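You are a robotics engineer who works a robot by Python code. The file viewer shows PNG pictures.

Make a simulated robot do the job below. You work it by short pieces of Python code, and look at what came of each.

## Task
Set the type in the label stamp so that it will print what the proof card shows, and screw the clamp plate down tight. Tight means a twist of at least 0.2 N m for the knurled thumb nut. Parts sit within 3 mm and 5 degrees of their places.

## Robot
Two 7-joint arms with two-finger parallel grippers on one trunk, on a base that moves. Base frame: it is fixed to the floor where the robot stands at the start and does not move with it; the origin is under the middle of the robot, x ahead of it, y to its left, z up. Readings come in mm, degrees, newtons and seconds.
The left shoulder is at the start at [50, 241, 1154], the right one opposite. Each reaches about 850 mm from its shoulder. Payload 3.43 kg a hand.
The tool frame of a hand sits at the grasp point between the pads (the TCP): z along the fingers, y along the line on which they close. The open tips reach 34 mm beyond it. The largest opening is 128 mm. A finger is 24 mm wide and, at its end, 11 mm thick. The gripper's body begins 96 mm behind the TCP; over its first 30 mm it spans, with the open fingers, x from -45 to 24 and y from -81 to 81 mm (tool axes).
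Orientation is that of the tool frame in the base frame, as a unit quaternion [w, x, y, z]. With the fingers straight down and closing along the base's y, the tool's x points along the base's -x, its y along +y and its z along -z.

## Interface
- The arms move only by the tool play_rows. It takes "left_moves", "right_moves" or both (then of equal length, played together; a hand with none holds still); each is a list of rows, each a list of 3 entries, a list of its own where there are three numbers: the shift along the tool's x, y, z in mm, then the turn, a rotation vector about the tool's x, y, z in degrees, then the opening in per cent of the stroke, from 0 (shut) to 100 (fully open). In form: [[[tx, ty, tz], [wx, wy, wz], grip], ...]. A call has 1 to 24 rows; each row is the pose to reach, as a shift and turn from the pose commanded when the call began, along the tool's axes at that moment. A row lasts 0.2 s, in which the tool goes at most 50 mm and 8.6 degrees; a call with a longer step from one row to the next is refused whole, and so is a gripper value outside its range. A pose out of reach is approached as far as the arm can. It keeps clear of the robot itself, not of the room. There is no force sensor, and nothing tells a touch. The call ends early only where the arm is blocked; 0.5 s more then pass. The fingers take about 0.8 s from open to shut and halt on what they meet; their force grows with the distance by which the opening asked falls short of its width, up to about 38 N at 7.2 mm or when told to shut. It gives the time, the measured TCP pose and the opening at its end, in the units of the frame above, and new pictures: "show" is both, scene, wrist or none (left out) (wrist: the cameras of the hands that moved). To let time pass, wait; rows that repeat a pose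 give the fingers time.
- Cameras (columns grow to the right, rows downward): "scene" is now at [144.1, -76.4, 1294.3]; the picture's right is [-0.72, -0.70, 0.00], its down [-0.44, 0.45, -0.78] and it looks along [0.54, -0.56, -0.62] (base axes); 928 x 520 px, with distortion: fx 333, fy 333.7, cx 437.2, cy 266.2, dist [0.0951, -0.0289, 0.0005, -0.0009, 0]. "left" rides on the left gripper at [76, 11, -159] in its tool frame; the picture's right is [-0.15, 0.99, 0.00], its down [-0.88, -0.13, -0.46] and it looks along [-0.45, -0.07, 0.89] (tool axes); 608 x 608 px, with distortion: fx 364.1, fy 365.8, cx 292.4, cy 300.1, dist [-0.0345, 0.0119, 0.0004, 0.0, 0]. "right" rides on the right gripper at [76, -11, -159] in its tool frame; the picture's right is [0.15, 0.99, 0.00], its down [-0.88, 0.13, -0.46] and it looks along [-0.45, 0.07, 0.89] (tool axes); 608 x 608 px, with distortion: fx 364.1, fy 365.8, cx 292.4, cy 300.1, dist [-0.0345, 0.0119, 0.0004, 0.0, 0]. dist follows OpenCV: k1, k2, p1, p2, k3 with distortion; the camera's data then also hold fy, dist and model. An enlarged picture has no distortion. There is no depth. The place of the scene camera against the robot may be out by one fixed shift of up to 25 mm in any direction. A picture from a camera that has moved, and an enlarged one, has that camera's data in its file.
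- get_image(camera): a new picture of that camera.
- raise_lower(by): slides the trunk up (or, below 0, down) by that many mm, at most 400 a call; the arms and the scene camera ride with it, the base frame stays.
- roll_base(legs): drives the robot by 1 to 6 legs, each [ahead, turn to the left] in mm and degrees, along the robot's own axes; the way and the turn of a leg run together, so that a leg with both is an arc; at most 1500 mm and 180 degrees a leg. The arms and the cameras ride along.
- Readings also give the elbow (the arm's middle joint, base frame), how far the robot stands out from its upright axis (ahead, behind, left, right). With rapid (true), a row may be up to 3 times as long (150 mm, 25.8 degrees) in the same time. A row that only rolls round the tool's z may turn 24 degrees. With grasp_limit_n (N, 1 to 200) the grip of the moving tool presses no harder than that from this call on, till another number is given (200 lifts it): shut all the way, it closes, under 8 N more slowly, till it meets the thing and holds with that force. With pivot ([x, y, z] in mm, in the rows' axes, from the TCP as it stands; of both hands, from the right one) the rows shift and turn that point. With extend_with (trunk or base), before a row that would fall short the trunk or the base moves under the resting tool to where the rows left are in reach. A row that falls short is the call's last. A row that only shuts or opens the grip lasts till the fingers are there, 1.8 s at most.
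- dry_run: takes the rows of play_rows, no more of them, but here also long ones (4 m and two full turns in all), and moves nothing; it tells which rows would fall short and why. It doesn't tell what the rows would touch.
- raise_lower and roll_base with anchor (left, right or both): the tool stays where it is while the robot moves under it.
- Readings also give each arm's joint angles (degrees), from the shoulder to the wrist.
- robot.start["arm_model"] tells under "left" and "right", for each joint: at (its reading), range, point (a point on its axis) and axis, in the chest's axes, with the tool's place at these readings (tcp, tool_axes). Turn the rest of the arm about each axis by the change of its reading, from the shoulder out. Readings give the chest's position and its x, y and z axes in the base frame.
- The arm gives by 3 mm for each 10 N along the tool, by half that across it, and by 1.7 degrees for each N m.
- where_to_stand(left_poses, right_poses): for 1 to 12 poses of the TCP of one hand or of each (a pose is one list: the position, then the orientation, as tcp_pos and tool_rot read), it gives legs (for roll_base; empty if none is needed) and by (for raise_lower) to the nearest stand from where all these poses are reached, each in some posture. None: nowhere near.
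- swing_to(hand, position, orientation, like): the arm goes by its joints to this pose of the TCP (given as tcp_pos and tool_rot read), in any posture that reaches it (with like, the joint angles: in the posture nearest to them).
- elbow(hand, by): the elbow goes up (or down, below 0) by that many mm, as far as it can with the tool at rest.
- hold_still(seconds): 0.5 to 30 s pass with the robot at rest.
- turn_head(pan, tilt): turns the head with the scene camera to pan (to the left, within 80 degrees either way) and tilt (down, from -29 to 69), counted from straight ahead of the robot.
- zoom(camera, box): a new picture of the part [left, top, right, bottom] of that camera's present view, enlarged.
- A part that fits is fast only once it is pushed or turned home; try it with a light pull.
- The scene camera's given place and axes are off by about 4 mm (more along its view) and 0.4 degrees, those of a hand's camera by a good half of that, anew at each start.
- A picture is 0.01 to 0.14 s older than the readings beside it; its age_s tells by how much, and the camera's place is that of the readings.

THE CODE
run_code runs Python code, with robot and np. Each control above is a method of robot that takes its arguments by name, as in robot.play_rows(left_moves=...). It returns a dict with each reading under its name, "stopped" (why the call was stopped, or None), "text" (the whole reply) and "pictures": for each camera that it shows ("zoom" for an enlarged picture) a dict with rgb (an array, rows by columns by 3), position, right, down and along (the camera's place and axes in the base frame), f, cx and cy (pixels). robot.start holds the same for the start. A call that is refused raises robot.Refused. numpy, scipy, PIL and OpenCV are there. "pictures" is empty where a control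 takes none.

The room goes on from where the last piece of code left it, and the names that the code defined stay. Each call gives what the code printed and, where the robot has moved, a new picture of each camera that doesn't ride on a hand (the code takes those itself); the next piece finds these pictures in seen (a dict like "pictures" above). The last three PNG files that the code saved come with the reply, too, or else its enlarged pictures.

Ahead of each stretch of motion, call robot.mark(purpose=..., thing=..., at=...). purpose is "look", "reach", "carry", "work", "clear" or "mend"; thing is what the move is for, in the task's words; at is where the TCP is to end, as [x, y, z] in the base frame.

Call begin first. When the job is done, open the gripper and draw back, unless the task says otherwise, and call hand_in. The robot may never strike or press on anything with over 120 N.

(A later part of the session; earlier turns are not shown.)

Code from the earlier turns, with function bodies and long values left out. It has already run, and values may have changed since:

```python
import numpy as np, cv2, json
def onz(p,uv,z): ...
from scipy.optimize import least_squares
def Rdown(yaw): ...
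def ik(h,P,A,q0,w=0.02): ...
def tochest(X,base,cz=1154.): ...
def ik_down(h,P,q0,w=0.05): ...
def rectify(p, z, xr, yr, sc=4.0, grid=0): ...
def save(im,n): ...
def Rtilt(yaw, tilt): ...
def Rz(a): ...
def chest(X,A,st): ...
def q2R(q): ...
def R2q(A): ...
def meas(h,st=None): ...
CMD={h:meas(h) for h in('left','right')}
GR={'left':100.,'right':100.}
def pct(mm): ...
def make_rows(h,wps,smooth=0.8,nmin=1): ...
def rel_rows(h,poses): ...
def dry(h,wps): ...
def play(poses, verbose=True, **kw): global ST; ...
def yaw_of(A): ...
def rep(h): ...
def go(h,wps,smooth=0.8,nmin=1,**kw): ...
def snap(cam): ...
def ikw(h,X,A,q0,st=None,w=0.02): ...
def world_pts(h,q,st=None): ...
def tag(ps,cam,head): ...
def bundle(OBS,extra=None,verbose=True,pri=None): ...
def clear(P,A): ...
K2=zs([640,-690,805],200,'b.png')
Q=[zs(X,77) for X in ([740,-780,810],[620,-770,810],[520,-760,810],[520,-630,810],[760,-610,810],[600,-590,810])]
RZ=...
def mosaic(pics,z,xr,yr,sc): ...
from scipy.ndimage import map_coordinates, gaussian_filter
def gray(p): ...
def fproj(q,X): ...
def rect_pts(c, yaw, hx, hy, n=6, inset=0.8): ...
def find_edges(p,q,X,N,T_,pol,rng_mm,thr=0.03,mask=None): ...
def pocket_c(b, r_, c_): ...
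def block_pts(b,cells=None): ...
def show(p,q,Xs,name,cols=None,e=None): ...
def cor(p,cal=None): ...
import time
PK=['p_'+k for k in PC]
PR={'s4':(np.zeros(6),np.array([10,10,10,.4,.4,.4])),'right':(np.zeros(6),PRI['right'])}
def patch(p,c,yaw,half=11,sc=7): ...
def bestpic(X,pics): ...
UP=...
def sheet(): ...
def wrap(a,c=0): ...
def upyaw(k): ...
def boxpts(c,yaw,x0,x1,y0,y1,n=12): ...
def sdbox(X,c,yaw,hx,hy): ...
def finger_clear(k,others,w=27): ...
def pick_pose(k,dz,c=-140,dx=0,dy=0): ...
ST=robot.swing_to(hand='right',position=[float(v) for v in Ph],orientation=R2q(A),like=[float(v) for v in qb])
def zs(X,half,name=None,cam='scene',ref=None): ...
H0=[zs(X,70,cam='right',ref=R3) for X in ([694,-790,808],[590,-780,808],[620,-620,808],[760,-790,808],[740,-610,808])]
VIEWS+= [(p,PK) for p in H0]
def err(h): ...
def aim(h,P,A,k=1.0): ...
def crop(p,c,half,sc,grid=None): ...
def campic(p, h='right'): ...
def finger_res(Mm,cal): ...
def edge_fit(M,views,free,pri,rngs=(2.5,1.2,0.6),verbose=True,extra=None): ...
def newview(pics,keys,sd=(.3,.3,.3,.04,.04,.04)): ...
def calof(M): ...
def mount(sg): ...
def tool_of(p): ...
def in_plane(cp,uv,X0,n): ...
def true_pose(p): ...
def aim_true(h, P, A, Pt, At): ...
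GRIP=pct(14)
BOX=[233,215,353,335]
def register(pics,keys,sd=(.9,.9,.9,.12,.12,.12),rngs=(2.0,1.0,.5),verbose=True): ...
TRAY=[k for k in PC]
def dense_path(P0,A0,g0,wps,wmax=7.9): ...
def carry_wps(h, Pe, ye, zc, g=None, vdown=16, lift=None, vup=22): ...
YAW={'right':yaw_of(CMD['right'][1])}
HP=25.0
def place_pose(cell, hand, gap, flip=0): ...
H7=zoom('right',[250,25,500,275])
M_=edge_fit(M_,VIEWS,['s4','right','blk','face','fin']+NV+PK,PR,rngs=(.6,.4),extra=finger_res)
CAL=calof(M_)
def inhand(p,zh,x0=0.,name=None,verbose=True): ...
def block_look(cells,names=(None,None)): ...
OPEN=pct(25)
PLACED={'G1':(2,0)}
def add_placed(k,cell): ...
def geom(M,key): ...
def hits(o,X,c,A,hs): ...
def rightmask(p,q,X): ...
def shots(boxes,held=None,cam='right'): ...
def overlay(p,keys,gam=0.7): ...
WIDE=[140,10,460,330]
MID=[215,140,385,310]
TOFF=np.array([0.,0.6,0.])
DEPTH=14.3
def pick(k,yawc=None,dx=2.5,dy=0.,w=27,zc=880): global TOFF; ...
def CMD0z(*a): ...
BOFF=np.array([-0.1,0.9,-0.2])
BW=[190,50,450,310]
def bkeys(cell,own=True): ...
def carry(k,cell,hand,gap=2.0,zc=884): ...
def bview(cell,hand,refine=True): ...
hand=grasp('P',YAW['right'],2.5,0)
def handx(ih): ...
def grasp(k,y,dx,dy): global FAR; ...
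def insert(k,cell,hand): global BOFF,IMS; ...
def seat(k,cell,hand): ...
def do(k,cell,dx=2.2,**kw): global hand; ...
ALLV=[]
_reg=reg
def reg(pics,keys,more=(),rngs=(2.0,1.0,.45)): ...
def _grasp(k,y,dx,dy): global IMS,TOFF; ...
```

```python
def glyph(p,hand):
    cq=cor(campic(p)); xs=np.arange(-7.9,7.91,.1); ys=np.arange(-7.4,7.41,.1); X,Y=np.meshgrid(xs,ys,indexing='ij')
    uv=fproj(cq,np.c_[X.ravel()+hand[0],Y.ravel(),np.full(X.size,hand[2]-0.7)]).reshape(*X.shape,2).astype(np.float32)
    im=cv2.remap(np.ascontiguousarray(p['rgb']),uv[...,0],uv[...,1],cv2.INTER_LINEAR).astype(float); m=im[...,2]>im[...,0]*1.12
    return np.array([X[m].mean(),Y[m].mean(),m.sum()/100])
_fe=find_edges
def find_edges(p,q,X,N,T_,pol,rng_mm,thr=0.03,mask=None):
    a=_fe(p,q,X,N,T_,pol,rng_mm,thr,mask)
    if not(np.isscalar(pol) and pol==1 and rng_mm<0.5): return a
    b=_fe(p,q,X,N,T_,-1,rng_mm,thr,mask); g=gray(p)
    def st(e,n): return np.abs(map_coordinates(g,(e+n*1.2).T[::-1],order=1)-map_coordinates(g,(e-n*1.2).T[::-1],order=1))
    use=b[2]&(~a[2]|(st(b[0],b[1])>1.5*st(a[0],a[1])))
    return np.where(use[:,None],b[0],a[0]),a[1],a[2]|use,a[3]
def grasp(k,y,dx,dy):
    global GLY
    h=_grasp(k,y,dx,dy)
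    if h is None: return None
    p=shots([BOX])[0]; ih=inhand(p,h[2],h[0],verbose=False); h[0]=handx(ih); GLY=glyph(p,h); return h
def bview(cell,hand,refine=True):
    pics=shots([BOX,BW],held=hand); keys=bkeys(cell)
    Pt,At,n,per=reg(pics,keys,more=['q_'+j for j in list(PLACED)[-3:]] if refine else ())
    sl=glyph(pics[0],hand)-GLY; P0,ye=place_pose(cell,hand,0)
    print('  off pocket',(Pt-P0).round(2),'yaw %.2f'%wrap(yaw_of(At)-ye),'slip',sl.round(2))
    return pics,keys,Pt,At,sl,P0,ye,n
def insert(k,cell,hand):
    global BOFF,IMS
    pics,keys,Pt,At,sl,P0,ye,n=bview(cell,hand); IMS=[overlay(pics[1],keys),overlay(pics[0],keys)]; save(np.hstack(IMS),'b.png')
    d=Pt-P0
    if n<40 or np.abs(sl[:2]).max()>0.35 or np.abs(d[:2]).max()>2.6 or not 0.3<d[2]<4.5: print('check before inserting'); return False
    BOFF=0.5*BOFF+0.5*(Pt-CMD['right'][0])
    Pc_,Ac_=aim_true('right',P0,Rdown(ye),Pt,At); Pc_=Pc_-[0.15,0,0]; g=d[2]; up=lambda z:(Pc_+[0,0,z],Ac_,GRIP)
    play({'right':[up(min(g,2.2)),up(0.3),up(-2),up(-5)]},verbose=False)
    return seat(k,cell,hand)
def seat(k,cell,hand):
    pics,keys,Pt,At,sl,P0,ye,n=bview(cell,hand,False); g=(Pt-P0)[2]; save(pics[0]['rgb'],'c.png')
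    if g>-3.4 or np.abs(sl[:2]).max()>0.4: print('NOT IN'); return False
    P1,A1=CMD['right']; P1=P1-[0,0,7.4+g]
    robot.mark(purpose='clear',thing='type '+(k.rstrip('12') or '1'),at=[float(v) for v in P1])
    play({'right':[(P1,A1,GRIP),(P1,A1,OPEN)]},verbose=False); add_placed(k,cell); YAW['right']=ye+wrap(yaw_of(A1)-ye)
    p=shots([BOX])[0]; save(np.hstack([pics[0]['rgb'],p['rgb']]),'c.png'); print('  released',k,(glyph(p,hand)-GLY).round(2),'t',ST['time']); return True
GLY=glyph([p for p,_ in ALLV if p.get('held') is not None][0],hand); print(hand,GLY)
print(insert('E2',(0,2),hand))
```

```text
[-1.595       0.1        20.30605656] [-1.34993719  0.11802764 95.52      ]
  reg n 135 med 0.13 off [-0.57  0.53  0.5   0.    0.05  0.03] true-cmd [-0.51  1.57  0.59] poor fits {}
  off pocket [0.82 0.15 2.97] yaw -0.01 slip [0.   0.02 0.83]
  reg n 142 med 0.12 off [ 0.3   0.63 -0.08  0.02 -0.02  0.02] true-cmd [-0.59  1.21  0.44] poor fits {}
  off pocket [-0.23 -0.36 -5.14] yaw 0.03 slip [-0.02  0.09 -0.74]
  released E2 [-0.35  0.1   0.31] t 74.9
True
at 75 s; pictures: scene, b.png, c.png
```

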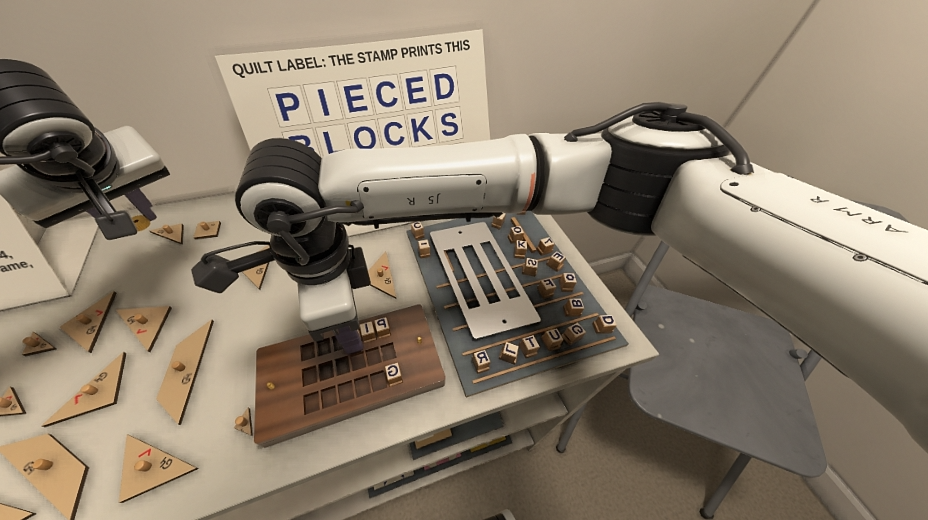

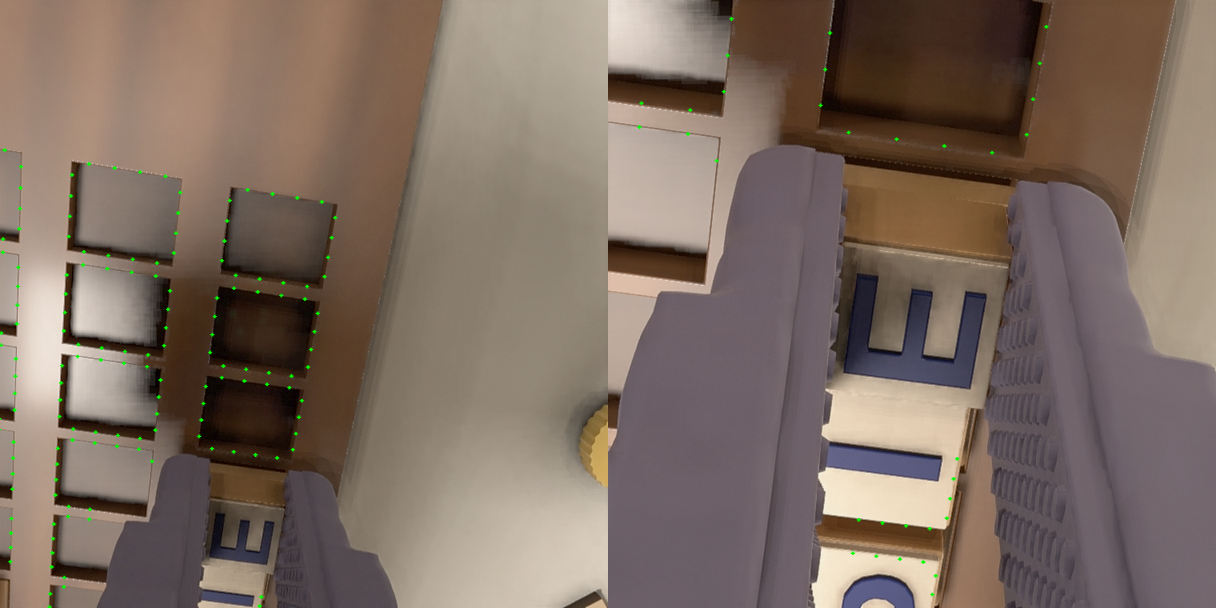

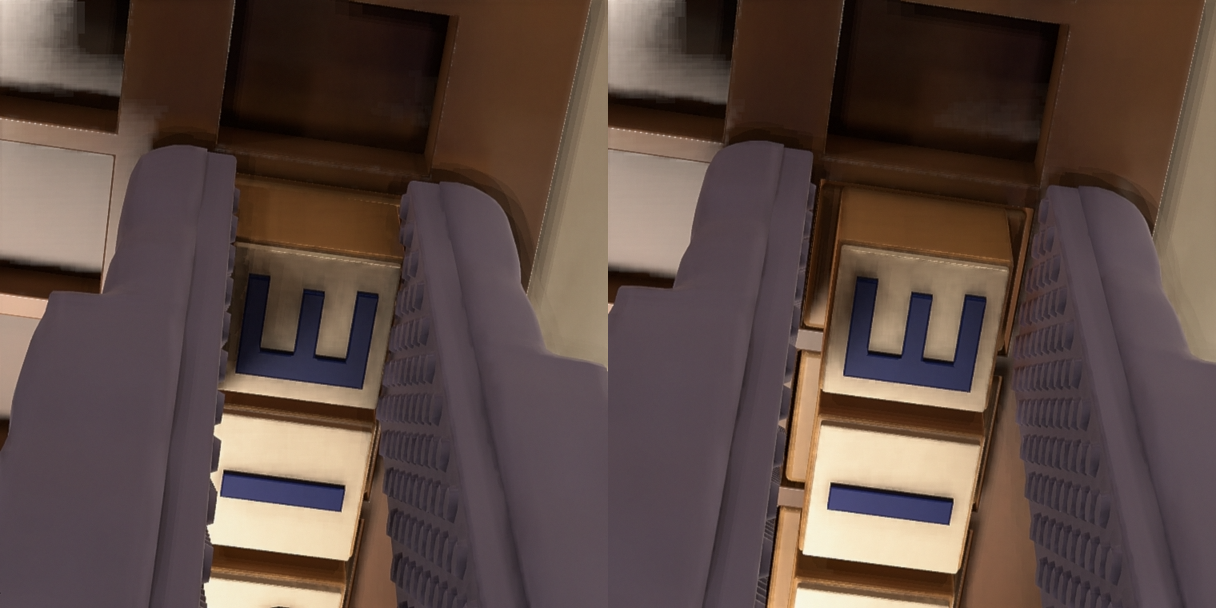

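```python
WROLL=8.5
def play(poses,verbose=True,**kw):
    global ST
    n=max(len(v) for v in poses.values())
    poses={h:v+[v[-1]]*(n-len(v)) for h,v in poses.items()}; i=0
    while i<n:
        m=n-i if n-i<=24 else min(24,n-i-4)
        ch={h:v[i:i+m] for h,v in poses.items()}; i+=m
        r=robot.play_rows(**{h+'_moves':rel_rows(h,v) for h,v in ch.items()},**kw); ST=r
        for h,v in ch.items(): CMD[h]=(v[-1][0].copy(),v[-1][1].copy()); GR[h]=v[-1][2]
        if r['stopped']:
            print('STOPPED',r['text'])
            for h in ch: CMD[h]=meas(h)
            return r
    if verbose:
        for h in poses: rep(h)
    return r
def dry_ok(h,wps):
    ps=make_rows(h,wps,0.8); idx=np.unique(np.linspace(0,len(ps)-1,24).round().astype(int))
    r=robot.dry_run(**{h+'_moves':rel_rows(h,[ps[i] for i in idx])})
    if 'fall short' in r['text']: print(r['text']); return False
    return True
def pick(k,yawc=None,dx=2.0,dy=0.,w=27,zc=876):
    P,A,y=pick_pose(k,8,c=-165 if yawc is None else yawc,dx=dx,dy=dy)
    robot.mark(purpose='reach',thing='type '+(k.rstrip('12') or '1'),at=[float(v) for v in P-[0,0,8+DEPTH]])
    big=abs(y-YAW['right'])>150
    wps=carry_wps('right',P-TOFF,y,P[2]+6 if big else zc,g=pct(w),lift=CMD['right'][0][2]+26,vdown=24,vup=22)
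    if not dry_ok('right',wps+[(P-[0,0,23],A,None)]): return None
    r=go('right',wps,smooth=0.9); YAW['right']=y
    if r['stopped']: return None
    return grasp(k,y,dx,dy)
def carry(k,cell,hand,gap=2.0,zc=884):
    Pe,ye=place_pose(cell,hand,gap)
    robot.mark(purpose='carry',thing='type '+(k.rstrip('12') or '1'),at=[float(v) for v in Pe-[0,0,gap+7.4]])
    big=150<abs(ye-YAW['right'])<175
    wps=carry_wps('right',Pe-BOFF,ye,zc,lift=CMD['right'][0][2]+35,vup=30 if big else 22,vdown=18 if big else 16)
    if not dry_ok('right',wps): return False
    r=go('right',wps,smooth=0.8 if big else 1.0); YAW['right']=ye
    return not r['stopped']
print(do('C1',(0,3),dx=2.0) and do('B',(1,0),dx=2.0))
```

```text
== C1 (0, 3)
right t 79.9 P [ 791.3 -601.6  854.1] dP [-0.6  0.6 -0.6] dR [0.   0.   0.23] yaw 91.8 open 27.1 q [76.4, 10.1, -73.2, 47.2, -109.4, 91.2, 115.1] cz 1158.5
  reg n 43 med 0.03 off [ 0.27  0.45 -0.17  0.02 -0.03 -0.  ] true-cmd [0.11 2.09 0.56] poor fits {}
  reg n 12 med 0.05 off [ 1.12  0.86 -0.06  0.05 -0.07 -0.05] true-cmd [0.31 1.1  0.79] poor fits {}
  opening 18.2 zh 19.70 (20.23) {'far': (-2.0, 4, None), 'near': (-2.0, 0, None), 'foot+1': (-2.58, 14)}
odd grasp
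False
at 82 s; pictures: scene, a.png
```

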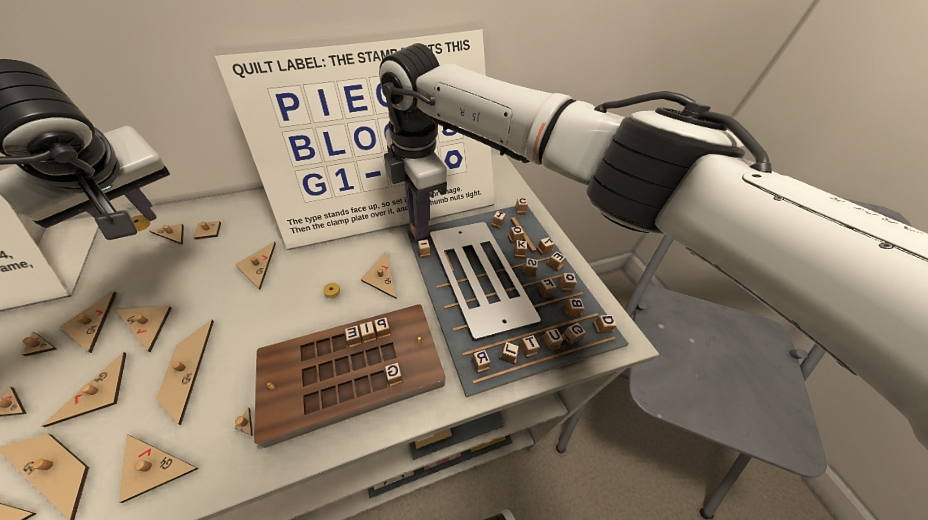

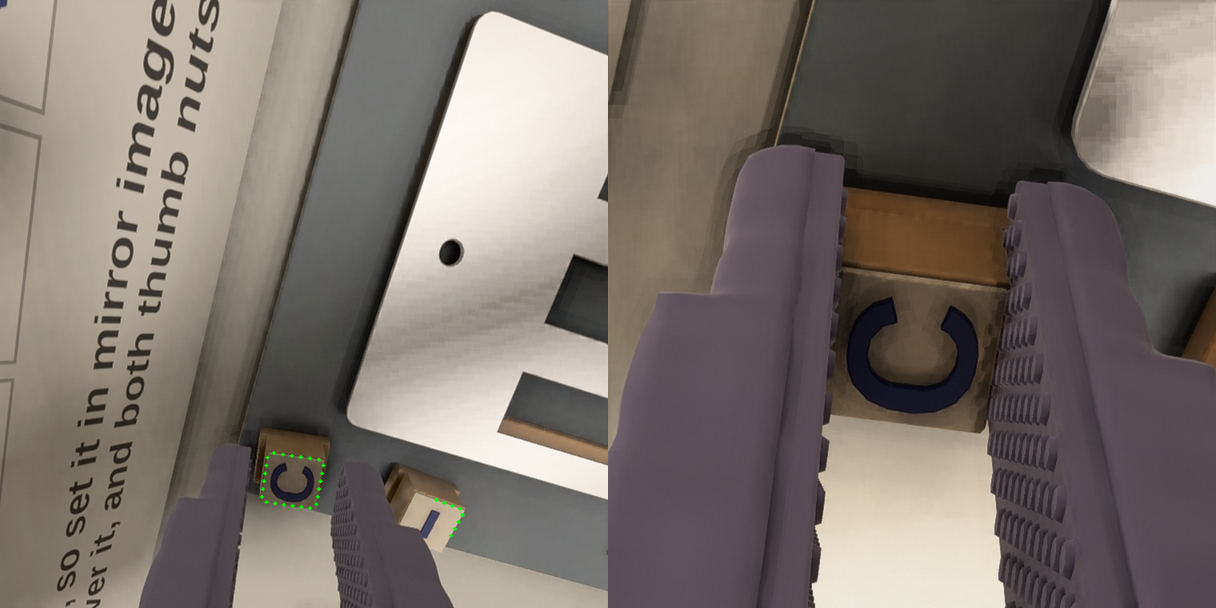

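```python
def footx(p,zh,x0):
    cq=cor(campic(p)); ys=np.linspace(-6,6,16); o=np.ones_like(ys); x=x0+8.65
    # the foot is orange wood, the tray grey-blue: search on the red-minus-blue picture
    pp=dict(p); r_=p['rgb'].astype(float); pp['g']=gaussian_filter(np.log(r_[...,0]+8)-np.log(r_[...,2]+8),0.9)
    for rg,q in ((4,pp),(1,pp),(.4,p)):
        e,n,ok,_=find_edges(q,cq,np.c_[x*o,ys,(zh+HP)*o],np.outer(o,[1,0,0]),np.outer(o,[0,1,0]),-1,rg,thr=0.02)
        if ok.sum()<6: break
        W=onz(cq,e[ok],zh+HP); x=np.median(W[:,0])
    return round(float(x-8.65),2),int(ok.sum())
def measure_hand(zh,dx):
    global GLY
    p=shots([BOX])[0]; f,n=footx(p,zh,-dx); ih=inhand(p,zh,f-0.33,verbose=False); far=ih['far']
    x=f-0.2
    if far[1]>=10 and abs(f-0.33-far[0])<0.4: x=0.5*(far[0]+.08+f-.1)
    h=np.array([x,0.1,zh]); GLY=glyph(p,h); print('  foot',f,n,'far',far,'hand',h.round(2),'glyph',GLY.round(1))
    return h if n>=8 and -5.5<x<1.5 else None
def grasp(k,y,dx,dy):
    global TOFF,IMS
    pics=shots([MID,WIDE]); keys=['p_'+j for j in TRAY]; old=M_['p_'+k].copy(); PR['p_'+k]=(old,np.array([.6,.6,2.]))
    Pt,At,n,per=reg(pics,keys,more=['p_'+k],rngs=(2,1,.7)); IMS=[overlay(pics[1],keys)]
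    if per.get('p_'+k,0)<0.5 or n<20: print('sort not where mapped',per); save(np.hstack([overlay(pics[0],keys),IMS[0]]),'a.png'); return None
    TOFF=0.6*TOFF+0.4*(Pt-CMD['right'][0])
    P,A,_=pick_pose(k,-DEPTH,c=y,dx=dx,dy=dy); Pc_,Ac_=aim_true('right',P,A,Pt,At)
    ps=make_rows('right',[(Pc_+[0,0,DEPTH+3],Ac_,None,8),(Pc_,Ac_,None,11)],smooth=0.6)
    r=play({'right':ps+[(Pc_,Ac_,GRIP)]},verbose=False); YAW['right']=y+wrap(yaw_of(Ac_)-y)
    TRAY.remove(k); keys=['p_'+j for j in TRAY]
    pics=shots([BOX,WIDE],held=np.array([-dx,0,20.])); Pt2=P
    try: Pt2,At,n,per=reg(pics,keys)
    except Exception as e: n=0
    wt=0.7 if n>60 else 0.35 if n>8 else 0; zh=(1-wt)*P[2]+wt*Pt2[2]-M_['face'][0]
    print('  opening',ST['right_opening'],'zh %.2f'%zh,'(%.2f)'%(Pt2[2]-M_['face'][0])); IMS.append(pics[0]['rgb']); save(np.hstack(IMS),'a.png')
    if not 17<ST['right_opening']<19: print('odd grasp'); return None
    return measure_hand(zh,dx)
hand=measure_hand(20.0,2.0)
print(hand is not None and carry('C1',(0,3),hand) and insert('C1',(0,3),hand))
```

```text
foot -4.07 16 far (-2.63, 7, -0.5) hand [-4.27  0.1  20.  ] glyph [-1.2  0.3 80.2]
right t 86.9 P [ 623.8 -405.1  852.9] dP [ 0.2  0.5 -0.8] dR [ 0.01  0.16 -0.06] yaw -96.5 open 18.2 q [76.5, 4.3, -86.9, 86.5, -103.3, 91.2, -9.8] cz 1158.7
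  reg n 97 med 0.09 off [-1.1   0.76 -0.12  0.04  0.08 -0.  ] true-cmd [-1.02  2.01 -0.48] poor fits {}
  off pocket [-0.1   0.52  1.42] yaw -0.02 slip [ 0.05 -0.03  0.27]
  reg n 84 med 0.15 off [-0.27 -0.01 -0.06  0.    0.03 -0.01] true-cmd [-0.87  0.11 -0.09] poor fits {}
  off pocket [ 0.   -1.9  -4.61] yaw 0.00 slip [ 0.01  0.01 -0.46]
  released C1 [ 0.61 -0.31 -2.  ] t 88.9
True
at 89 s; pictures: scene, b.png, c.png
```

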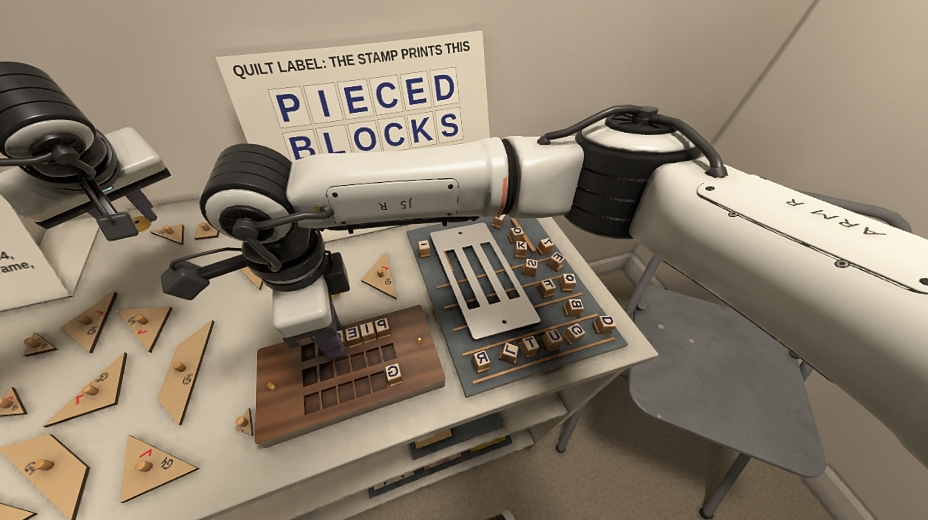

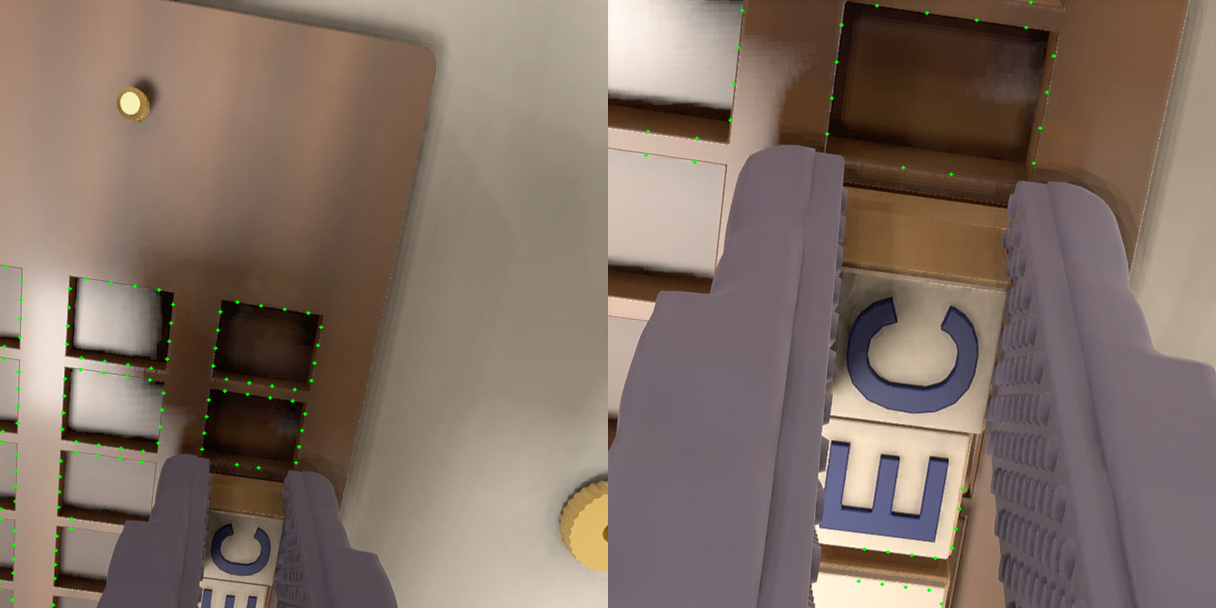

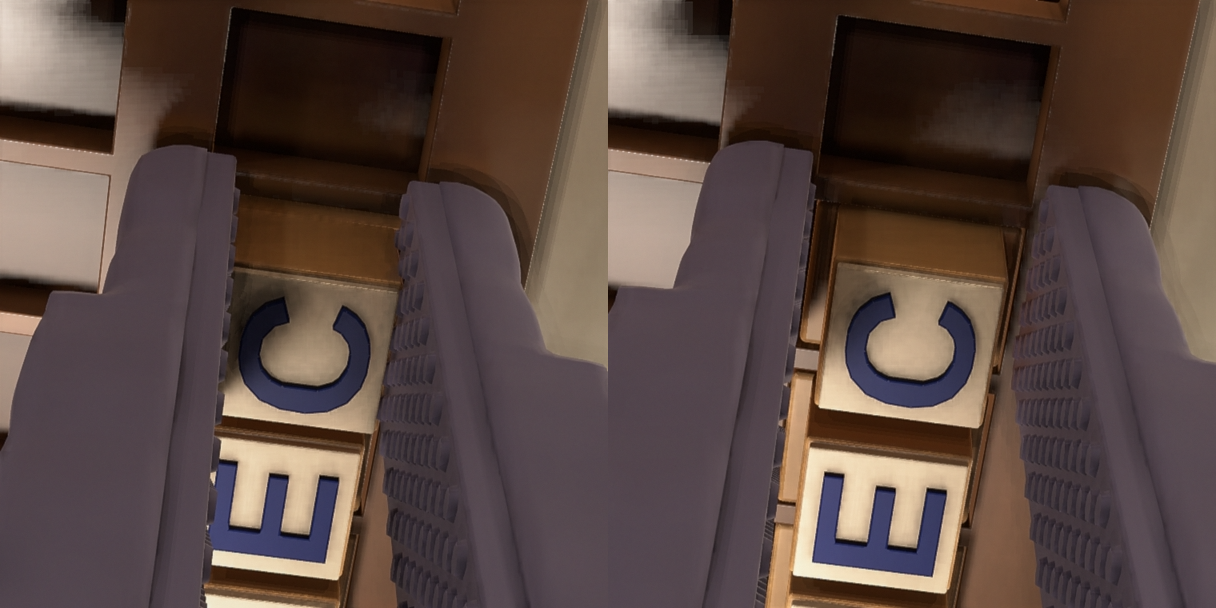

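```python
_geom=geom
def geom(M,key):
    if key=='out':
        b=M['blk']; o=M['out']; return rect_pts(np.array(b[:3])+Rz(b[3])@[o[2],o[3],0],b[3],o[0],o[1],n=40,inset=0.9)
    return _geom(M,key)
def polof(key): return 1 if (key in('blk','out') or key[0]=='cells') else -1
def vis(p,q,key,X,N):
    m=rightmask(p,q,X) if p['cam']!='scene' else np.ones(len(X),bool)
    if key=='out': m=m&(((q['position']-X)*N).sum(1)<2)
    return m
def edge_fit(M,views,free,pri,rngs=(2.5,1.2,0.6),verbose=True,extra=None):
    M={k:np.array(v,float) for k,v in M.items()}; cut=np.cumsum([0]+[len(M[k]) for k in free])
    for rg in rngs:
        cal=calof(M); data=[]; G0={}
        for p,keys in views:
            q=cor(p,cal); items=[]
            for key in keys:
                if key not in G0: G0[key]=geom(M,key)
                X,N,T_=G0[key]; u=fproj(q,X)
                if ((u>0)&(u<p['rgb'].shape[1::-1])).all(1).sum()<5: continue
                e,n,ok,pxmm=find_edges(p,q,X,N,T_,polof(key),rg,mask=vis(p,q,key,X,N))
                if ok.sum()>=5: items.append((key,ok,e[ok],n[ok],np.hypot(0.6,0.12*np.median(pxmm[ok]))))
            if items: data.append((p,items,np.concatenate([i[2] for i in items]),np.concatenate([i[3] for i in items]),np.concatenate([np.full(len(i[2]),i[4]) for i in items])))
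        geo=[k for k in free if not(k.startswith('n_') or k in('s4','right','left','fin'))]; cache={}
        def f(x):
            Mm=dict(M); Mm.update({k:x[cut[i]:cut[i+1]] for i,k in enumerate(free)}); cal=calof(Mm); res=[]; G={}
            for p,items,e,n,sg in data:
                for i in items:
                    key=i[0]
                    if key not in G:
                        sig=(key,)+tuple(Mm[g].tobytes() for g in geo if g==key or g[:2] not in('p_','q_'))
                        if sig not in cache: cache[sig]=geom(Mm,key)[0]
                        G[key]=cache[sig]
                X=np.concatenate([G[i[0]][i[1]] for i in items]); z=((fproj(cor(p,cal),X)-e)*n).sum(1)/sg*0.5
                res.append(np.sign(z)*0.5*np.sqrt(np.log1p((z/0.5)**2)))
            for k in free:
                if k in pri: res.append((Mm[k]-pri[k][0])/pri[k][1])
            if extra: res.append(extra(Mm,cal))
            return np.concatenate(res)
        r=least_squares(f,np.concatenate([M[k] for k in free]),max_nfev=12,x_scale='jac')
        M.update({k:r.x[cut[i]:cut[i+1]] for i,k in enumerate(free)})
    if verbose:
        sd=np.sqrt(np.diag(np.linalg.pinv(r.jac.T@r.jac))); print('n',len(r.fun),'median |r|',np.median(np.abs(r.fun)).round(2))
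        for i,k in enumerate(free):
            if verbose>1 or k[:2] not in('p_','n_'): print(k,M[k].round(2),'sd',sd[cut[i]:cut[i+1]].round(2))
    return M
def score(M,pics,keys):
    n=0; rs=[]; per={}; cal=calof(M)
    for p in pics:
        q=cor(p,cal)
        for key in keys:
            X,N,T_=geom(M,key); m=vis(p,q,key,X,N); u=fproj(q,X); m&=(u>5).all(1)&(u<603).all(1)
            if m.sum()<3: continue
            e,nn,ok,px=find_edges(p,q,X,N,T_,polof(key),.5,thr=.05,mask=m)
            d=np.abs(((u-e)*nn).sum(1))/px; good=ok&(d<.25); n+=good.sum(); rs+=list(d[ok])
            if key[0]!='cells' and m.sum()>=12: per[key]=max(per.get(key,0),good.sum()/m.sum())
    return n,(np.median(rs) if rs else 9),per
def reg(pics,keys,more=(),rngs=(1.5,0.8,.45),guess=None,quiet=False):
    h=pics[0]['cam']; k=newview(pics,None,(.9,.9,.9,.12,.12,.12)); starts=[np.zeros(3)]
    if guess is not None:
        d0=CMD[h][0]+guess-tool_of(pics[0])[0]; starts=[d0,d0*0.4,d0+[0,1.,0],d0-[0,1.,0]]
    res=[]
    for s0 in starts:
        M=dict(M_); M[k]=np.r_[s0,0,0,0]; M=edge_fit(M,[(p,keys) for p in pics],[k],PR,rngs=rngs,verbose=False); res.append((score(M,pics,keys)[0],M))
    M=max(res,key=lambda t:t[0])[1]
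    if more: M=edge_fit(M,[(p,keys) for p in pics],[k]+list(more),PR,rngs=rngs[-1:],verbose=False)
    for f in [k]+list(more): M_[f]=M[f]
    CAL[k]=M[k]; n,med,per=score(M_,pics,keys); ALLV.extend((p,list(keys)) for p in pics)
    Pt,At=true_pose(pics[0]); bad={k_:round(float(v),2) for k_,v in per.items() if v<0.5}
    if not quiet: print('  reg',[int(t[0]) for t in res],n,'med %.2f'%med,'off',M[k].round(2),'true-cmd',(Pt-CMD[h][0]).round(2),'poor',bad)
    return Pt,At,n,per
pB=[p for p,ks in ALLV if ks[0][0]=='cells']; print(len(pB),[p['stand'] for p in pB])
b=M_['blk']; loc=lambda X:(X-b[:3])@Rz(b[3])
print(loc(onz(cor(pB[-3]),[(300,14),(400,37),(430,100),(370,400),(131,103)],b[2])).round(1))
print(loc(onz(cor(H7),[(55,30),(10,480),(600,290),(500,570)],b[2])).round(1))
```

```text
10 ['n_19', 'n_19', 'n_20', 'n_20', 'n_21', 'n_21', 'n_24', 'n_24', 'n_25', 'n_25']
[[ 32.1 121.8   0. ]
 [ 53.6 120.9   0. ]
 [ 62.7 110.6   0. ]
 [ 64.   44.7   0. ]
 [ -1.2 100.6   0. ]]
[[-63.3  59.5   0. ]
 [-62.8 -32.3   0. ]
 [ 63.9  30.7   0. ]
 [ 65.6 -36.7   0. ]]
at 89 s; pictures: none, as the robot has not moved
```

```python
M_['out']=np.array([63.2,121.3,0,0]); PR['out']=(M_['out'].copy(),np.array([1,1,.3,.3]))
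bad=[p for p in pB if p['stand']=='n_25']; M_['n_25'][:3]+=[0,1.9,0]
GV=[(p,(ks+['out'] if ks[0][0]=='cells' else ks)) for p,ks in ALLV]+[(p,ks+['out'] if (ks[0]=='blk' or ks[0][0]=='cells') else ks) for p,ks in VIEWS]
used=sorted({p['stand'] for p,_ in GV if p['stand'].startswith('n_')})
for k in PK: PR[k]=(M_[k].copy(),np.array([3,3,3.]))
QK=['q_'+k for k in PLACED]
t=time.time()
M_=edge_fit(M_,[v for v in GV if 'out' in v[1]],['out','n_25'],PR,rngs=(1.2,.6))
M2=edge_fit(M_,GV,['s4','right','blk','face','fin','out','seat']+used+PK+QK,PR,rngs=(.45,),extra=finger_res); print(time.time()-t)
print(np.array([M2[k] for k in used]).round(2))
save(np.hstack([show(p,cor(p,calof(M2)),[np.concatenate([geom(M2,k)[0] for k in ['blk','out']+QK[:-1]])],None) for p in bad]),'a.png')
```

```text
n 1948 median |r| 0.16
out [ 6.2600e+01  1.2022e+02 -1.1000e-01 -5.0000e-02] sd [0.05 0.06 0.04 0.06]
n 4523 median |r| 0.12
s4 [ 1.17 -9.12  1.06 -0.03  0.14 -0.13] sd [0.53 0.59 0.96 0.04 0.04 0.07]
right [-1.58 -0.83 -3.11 -0.01  0.25  0.05] sd [0.26 0.43 0.78 0.06 0.07 0.07]
blk [ 585.53 -415.64  807.02   -6.47   36.03   21.53   24.67   18.67] sd [0.33 0.37 0.85 0.07 0.05 0.03 0.04 0.04]
face [812.96  18.01  17.02] sd [0.83 0.03 0.03]
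fin [ 0.76 11.88 34.06] sd [0.12 0.3  0.39]
out [ 6.251e+01  1.201e+02 -7.000e-02 -5.000e-02] sd [0.1  0.16 0.05 0.06]
seat [17.49] sd [0.28]
q_G1 [-0.  0. -0.] sd [0.25 0.25 1.  ]
q_P [-0. -0. -0.] sd [0.25 0.25 1.  ]
q_I [0.14 0.19 0.14] sd [0.18 0.16 0.78]
q_E2 [ 0.15 -0.14  0.11] sd [0.13 0.17 0.79]
q_C1 [0. 0. 0.] sd [0.25 0.25 1.  ]
8.542057275772095
[[ 0.65 -0.36 -0.25 -0.02  0.   -0.03]
 [-0.55 -0.04 -0.23  0.02  0.07  0.1 ]
 [-0.86 -0.3   0.27 -0.06 -0.01 -0.08]
 [ 0.23 -0.14 -0.18 -0.03 -0.02 -0.02]
 [-0.32  0.01  0.53 -0.02  0.03  0.03]
 [-0.57 -0.21  0.18 -0.02  0.04 -0.03]
 [-0.32  0.01  0.54 -0.02  0.03  0.03]
 [ 0.55  0.09 -0.13 -0.01 -0.03  0.04]
 [-0.    0.28 -0.32  0.01 -0.03  0.06]
 [ 0.87  0.53 -0.11  0.03 -0.05 -0.03]
 [-0.86  0.27  0.11  0.    0.07  0.03]
 [ 0.23  0.98 -0.05  0.04 -0.01 -0.03]
 [ 0.65  0.28 -0.22  0.02 -0.06  0.01]
 [ 0.47 -0.24  0.03 -0.   -0.07 -0.13]]
at 89 s; pictures: a.png
```

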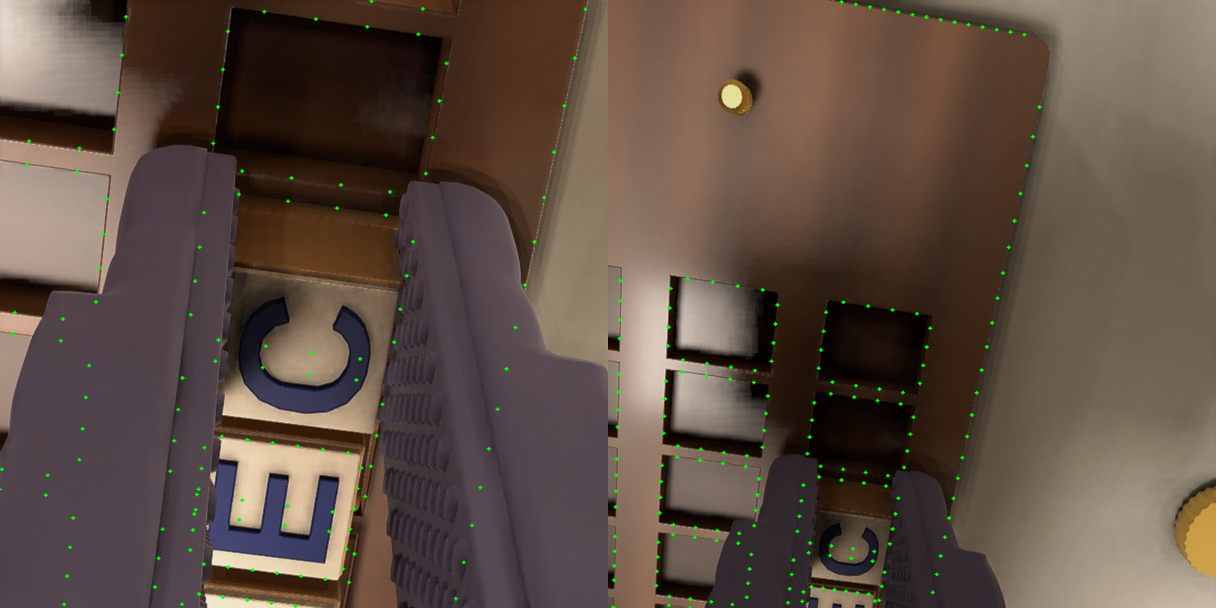

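```python
BOFF=BOFF+(M2['blk'][:3]-M_['blk'][:3]); TOFF=TOFF+np.r_[np.mean([M2['p_'+k][:2]-M_['p_'+k][:2] for k in TRAY],0),M2['face'][0]-M_['face'][0]]
M_=M2; CAL=calof(M_); print(BOFF,TOFF)
BW=[150,0,470,320]
def bkeys(cell):
    free=tuple((i,j) for i in range(3) for j in range(6) if (i,j) not in PLACED.values())
    return ([('cells',free)] if free else [])+['out']+['q_'+j for j in PLACED]
def bview(cell,hand,refine=True):
    pics=shots([BOX,BW],held=hand); keys=bkeys(cell)
    Pt,At,n,per=reg(pics,keys,more=['q_'+j for j in list(PLACED)[-2:]] if refine else (),guess=BOFF)
    sl=glyph(pics[0],hand)-GLY; P0,ye=place_pose(cell,hand,0)
    print('  off pocket',(Pt-P0).round(2),'yaw %.2f'%wrap(yaw_of(At)-ye),'slip',sl.round(2))
    return pics,keys,Pt,At,sl,P0,ye,n
print(do('B',(1,0)))
```

```text
[-0.67496287  1.10245278  0.06149484] [-0.18332781  1.1957493   0.61059549]
== B (1, 0)
right t 92.5 P [ 535.6 -766.   855. ] dP [ 0.2 -1.1  0.6] dR [-0.2   0.16 -0.23] yaw 156.9 open 27.0 q [63.4, 70.4, -73.1, 119.0, -101.6, 87.2, 62.6] cz 1158.4
  reg [165] 173 med 0.11 off [ 0.45 -0.48 -0.61 -0.03 -0.05 -0.03] true-cmd [-0.01  0.09 -0.5 ] poor {}
  reg [86] 86 med 0.10 off [-0.3  -0.91 -1.21 -0.05  0.   -0.05] true-cmd [0.06 1.02 0.03] poor {}
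  opening 17.6 zh 20.07 (20.23)
  foot -2.05 16 far (-2.34, 12, -1.1) hand [-2.2   0.1  20.07] glyph [ -0.7   0.2 114.8]
right t 97.9 P [ 579.2 -468.5  853.7] dP [-1.1 -0.5 -0.3] dR [ 0.16 -0.01 -0.01] yaw -96.5 open 17.9 q [74.1, 17.7, -85.2, 105.0, -104.7, 93.7, -5.3] cz 1157.0
  reg [320, 320, 320, 320] 334 med 0.06 off [-0.21 -0.04 -0.92  0.    0.04 -0.02] true-cmd [-0.92  1.31  0.26] poor {}
  off pocket [-0.24  0.2   2.2 ] yaw 0.01 slip [ 0.03 -0.09  1.77]
  reg [319, 319, 319, 319] 319 med 0.06 off [-0.3  -0.34 -0.13  0.   -0.02 -0.06] true-cmd [-0.79  1.25 -0.16] poor {}
  off pocket [-0.02 -0.05 -5.43] yaw -0.03 slip [ 0.03 -0.04 -0.12]
  released B [ 0.13 -0.3   0.58] t 99.9
True
at 100 s; pictures: scene, a.png, b.png, c.png
```

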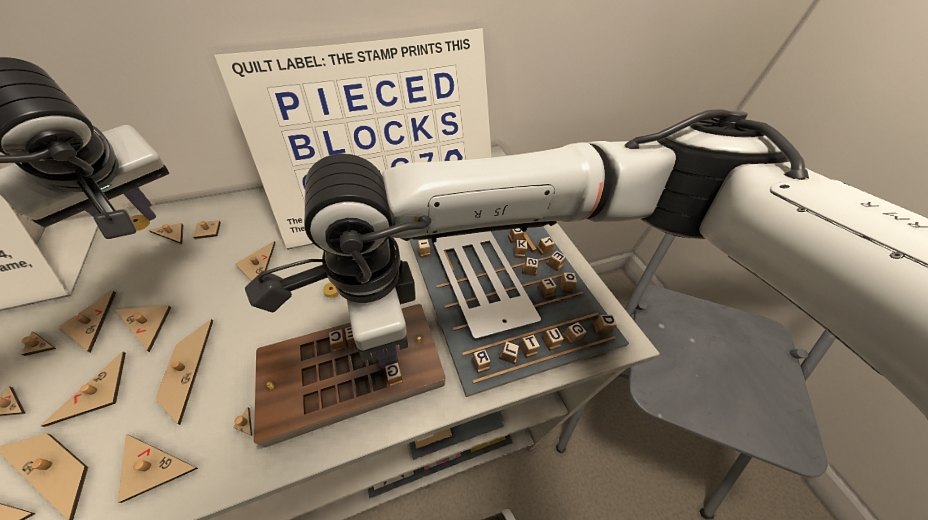

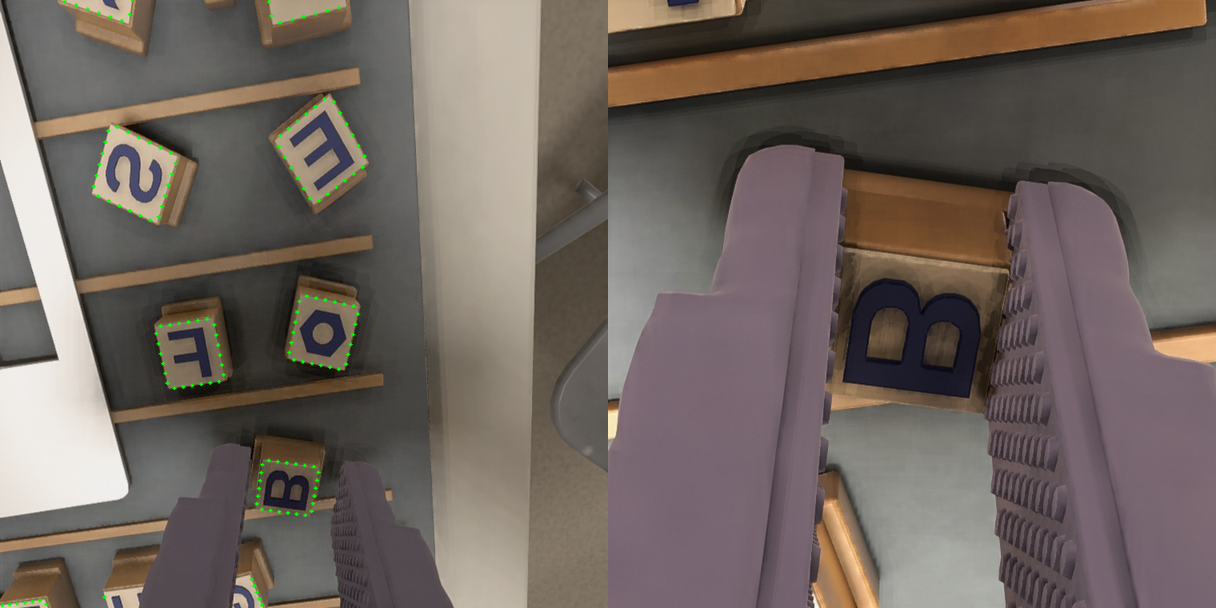

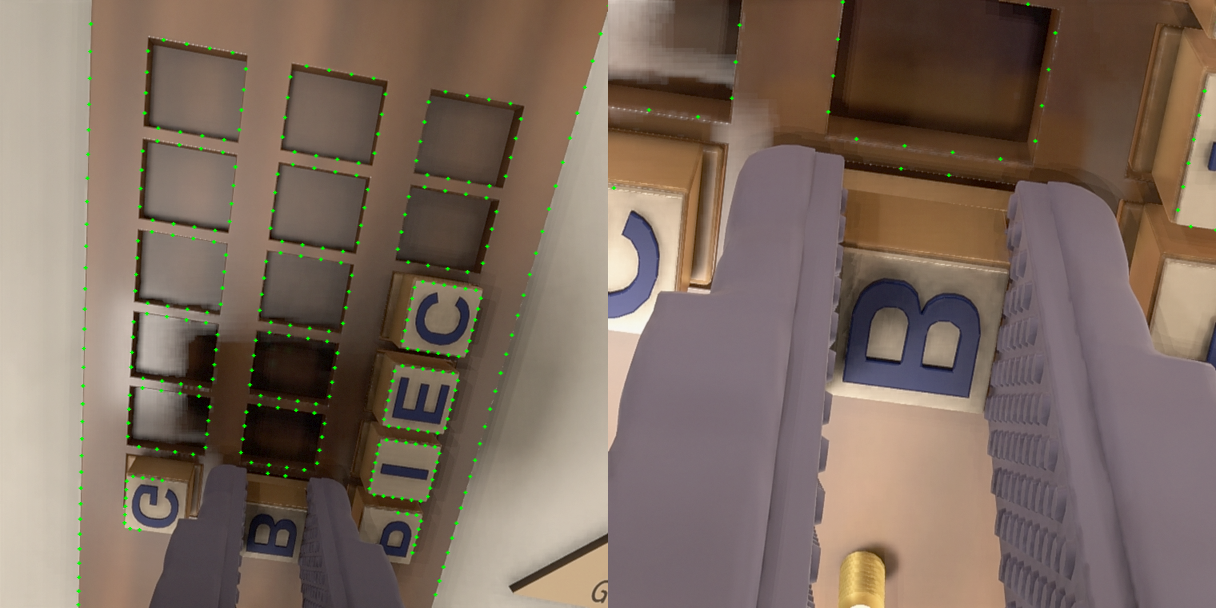

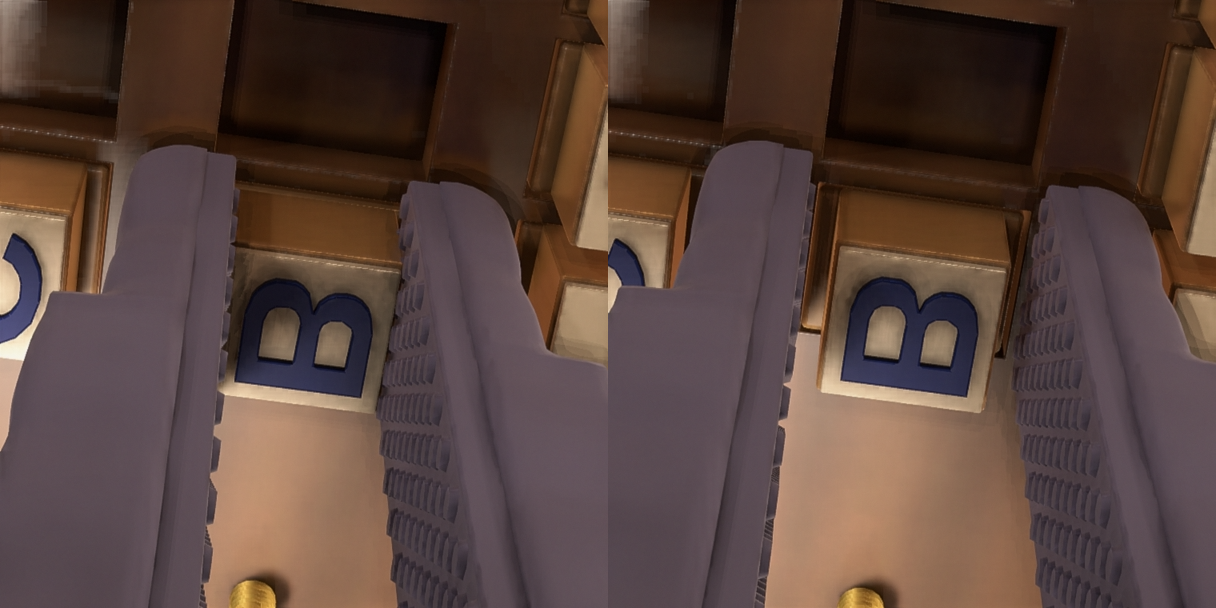

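```python
def fclear(k,dx,dy,w,dyaw=0):
    P,A,y=pick_pose(k,0,dx=dx,dy=dy); A=Rdown(y+dyaw); out=[]
    F=np.concatenate([boxpts([0,0],0,-12,12,w/2,w/2+11,25),boxpts([0,0],0,-12,12,-w/2-11,-w/2,25)]); F=P[:2]+F@A[:2,:2].T
    for o in TRAY: out.append((round(float(sdbox(F,M_['p_'+o],M_['p_'+o][2],9.5,9).min()),1),o))
    return [x for x in out if x[1]==k][0][0],min(x for x in out if x[1]!=k)
for k in ('L','G2'):
    print(k)
    for w in (23,24.5):
        for dx in (-2,1,3,5):
            print('  w',w,'dx',dx,[(dy,fclear(k,dx,dy,w)) for dy in (-1,0,1)])
for k in TRAY:
    if k in UP: print(k,fclear(k,2,0,27))
pl=[p for p,_ in ALLV if p.get('held') is None]
save(mosaic([Q[3]],813,(480,550),(-700,-570),7),'a.png')
```

```text
L
  w 23 dx -2 [(-1, (1.0, (-0.0, 'T'))), (0, (2.0, (-0.8, 'T'))), (1, (1.0, (-1.4, 'T')))]
  w 23 dx 1 [(-1, (1.0, (-1.9, 'T'))), (0, (2.0, (-2.7, 'T'))), (1, (1.0, (-3.5, 'T')))]
  w 23 dx 3 [(-1, (1.0, (-3.2, 'T'))), (0, (2.0, (-3.9, 'T'))), (1, (1.0, (-4.7, 'T')))]
  w 23 dx 5 [(-1, (1.0, (-4.4, 'T'))), (0, (2.0, (-5.2, 'T'))), (1, (1.0, (-6.0, 'T')))]
  w 24.5 dx -2 [(-1, (1.7, (-0.6, 'T'))), (0, (2.7, (-1.4, 'T'))), (1, (1.7, (-1.4, 'T')))]
  w 24.5 dx 1 [(-1, (1.7, (-2.5, 'T'))), (0, (2.7, (-3.3, 'T'))), (1, (1.7, (-3.6, 'T')))]
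  w 24.5 dx 3 [(-1, (1.7, (-3.7, 'T'))), (0, (2.7, (-4.5, 'T'))), (1, (1.7, (-4.9, 'T')))]
  w 24.5 dx 5 [(-1, (1.7, (-5.0, 'T'))), (0, (2.7, (-5.8, 'T'))), (1, (1.7, (-6.4, 'T')))]
G2
  w 23 dx -2 [(-1, (1.0, (3.0, 'U'))), (0, (2.0, (2.0, 'U'))), (1, (1.0, (1.1, 'U')))]
  w 23 dx 1 [(-1, (1.0, (3.5, 'U'))), (0, (2.0, (2.5, 'U'))), (1, (1.0, (1.6, 'U')))]
  w 23 dx 3 [(-1, (1.0, (3.9, 'U'))), (0, (2.0, (2.9, 'U'))), (1, (1.0, (1.9, 'U')))]
  w 23 dx 5 [(-1, (1.0, (4.2, 'U'))), (0, (2.0, (3.2, 'U'))), (1, (1.0, (2.2, 'U')))]
  w 24.5 dx -2 [(-1, (1.7, (2.3, 'U'))), (0, (2.7, (1.3, 'U'))), (1, (1.7, (0.3, 'U')))]
  w 24.5 dx 1 [(-1, (1.7, (2.8, 'U'))), (0, (2.7, (1.8, 'U'))), (1, (1.7, (0.8, 'U')))]
  w 24.5 dx 3 [(-1, (1.7, (3.1, 'U'))), (0, (2.7, (2.1, 'U'))), (1, (1.7, (1.1, 'U')))]
  w 24.5 dx 5 [(-1, (1.7, (3.4, 'U'))), (0, (2.7, (2.5, 'U'))), (1, (1.7, (1.5, 'U')))]
- (4.0, (136.1, '1'))
L (4.0, (-4.2, 'T'))
G2 (4.0, (0.7, 'U'))
D (4.0, (14.3, 'G2'))
hex (4.0, (6.6, 'E1'))
S (4.0, (12.8, 'E1'))
E1 (4.0, (1.3, '7'))
K (4.0, (-0.2, 'O'))
7 (4.0, (9.4, 'K'))
O (4.0, (9.6, 'K'))
1 (4.0, (17.2, 'O'))
C2 (4.0, (30.3, '1'))
at 100 s; pictures: a.png
```

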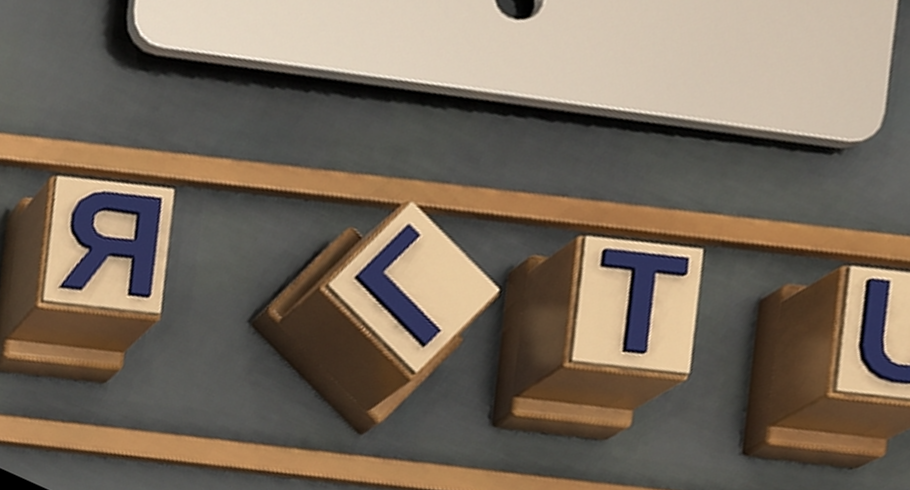

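```python
# plate: outline and slots as an edge model
def plate_pts(v):
    # v: x,y,z,yaw (local x across the lines), half width, half length, slot half width, slot half length
    o=[rect_pts(v[:3],v[3],v[4],v[5],24,.88)]
    for i in (-1,0,1):
        X,N,T_=rect_pts(np.array(v[:3])+Rz(v[3])@[36.*i,0,0],v[3],v[6],v[7],10,.8); o.append((X,-N,T_))
    return [np.concatenate([x[k] for x in o]) for k in range(3)]
_geom2=geom
def geom(M,key): return plate_pts(M['plate']) if key=='plate' else _geom2(M,key)
hn=onz(cor(K2),[(476,381),(372,172)],797); print(hn,np.linalg.norm(hn[0]-hn[1]))
M_['plate']=np.r_[hn.mean(0),np.degrees(np.arctan2(*(hn[1]-hn[0])[[1,0]]))-90,56,115,10,64.5]
PV=[(p,['plate']) for p in H0+RZ[:3]+Q+[K2]+[p for p,ks in ALLV if ks[0][:2]=='p_']]
M_=edge_fit(M_,PV,['plate'],PR,rngs=(3,1.5,.8,.5))
show(K2,cor(K2),[geom(M_,'plate')[0]],'a.png')
v0=M_['p_L'].copy()
for dxx in (-4,-5,-6,-7): print(dxx,[(w,dy,fclear('L',dxx,dy,w)) for w in (24,25.5) for dy in (-.7,0)])
for mv in ((0,5,0),(0,7,0),(0,8,0),(0,4,-10),(0,5,-10),(0,0,-25),(0,2,-20)):
    M_['p_L']=v0+mv; print(mv,fclear('L',-6,0,24),fclear('L',1.5,0,24))
M_['p_L']=v0
```

```text
[[ 557.67867689 -651.4727462   797.        ]
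 [ 756.81523355 -674.72655735  797.        ]] 200.48967038656832
n 874 median |r| 0.4
plate [ 656.75 -663.24  793.67  -96.55   57.11  114.93    9.63   63.95] sd [0.04 0.04 0.07 0.03 0.04 0.06 0.06 0.06]
-4 [(24, -0.7, (1.8, (0.6, 'T'))), (24, 0, (2.5, (0.1, 'T'))), (25.5, -0.7, (2.5, (0.0, 'T'))), (25.5, 0, (3.2, (0.0, 'T')))]
-5 [(24, -0.7, (1.8, (1.3, 'T'))), (24, 0, (2.5, (0.9, 'T'))), (25.5, -0.7, (2.5, (0.9, 'T'))), (25.5, 0, (3.2, (0.9, 'T')))]
-6 [(24, -0.7, (1.8, (2.1, 'T'))), (24, 0, (2.5, (1.9, 'T'))), (25.5, -0.7, (2.5, (1.9, 'T'))), (25.5, 0, (3.2, (1.9, 'T')))]
-7 [(24, -0.7, (1.8, (3.0, 'T'))), (24, 0, (2.5, (2.9, 'T'))), (25.5, -0.7, (2.5, (2.9, 'T'))), (25.5, 0, (3.2, (2.9, 'T')))]
(0, 5, 0) (2.5, (0.9, 'R')) (2.5, (1.6, 'T'))
(0, 7, 0) (2.5, (-1.1, 'R')) (2.5, (3.6, 'R'))
(0, 8, 0) (2.5, (-2.1, 'R')) (2.5, (2.6, 'R'))
(0, 4, -10) (2.5, (2.4, 'R')) (2.5, (1.8, 'T'))
(0, 5, -10) (2.5, (1.4, 'R')) (2.5, (2.8, 'T'))
(0, 0, -25) (2.5, (8.9, 'R')) (2.5, (3.5, 'T'))
(0, 2, -20) (2.5, (5.7, 'R')) (2.5, (3.7, 'T'))
at 100 s; pictures: a.png
```

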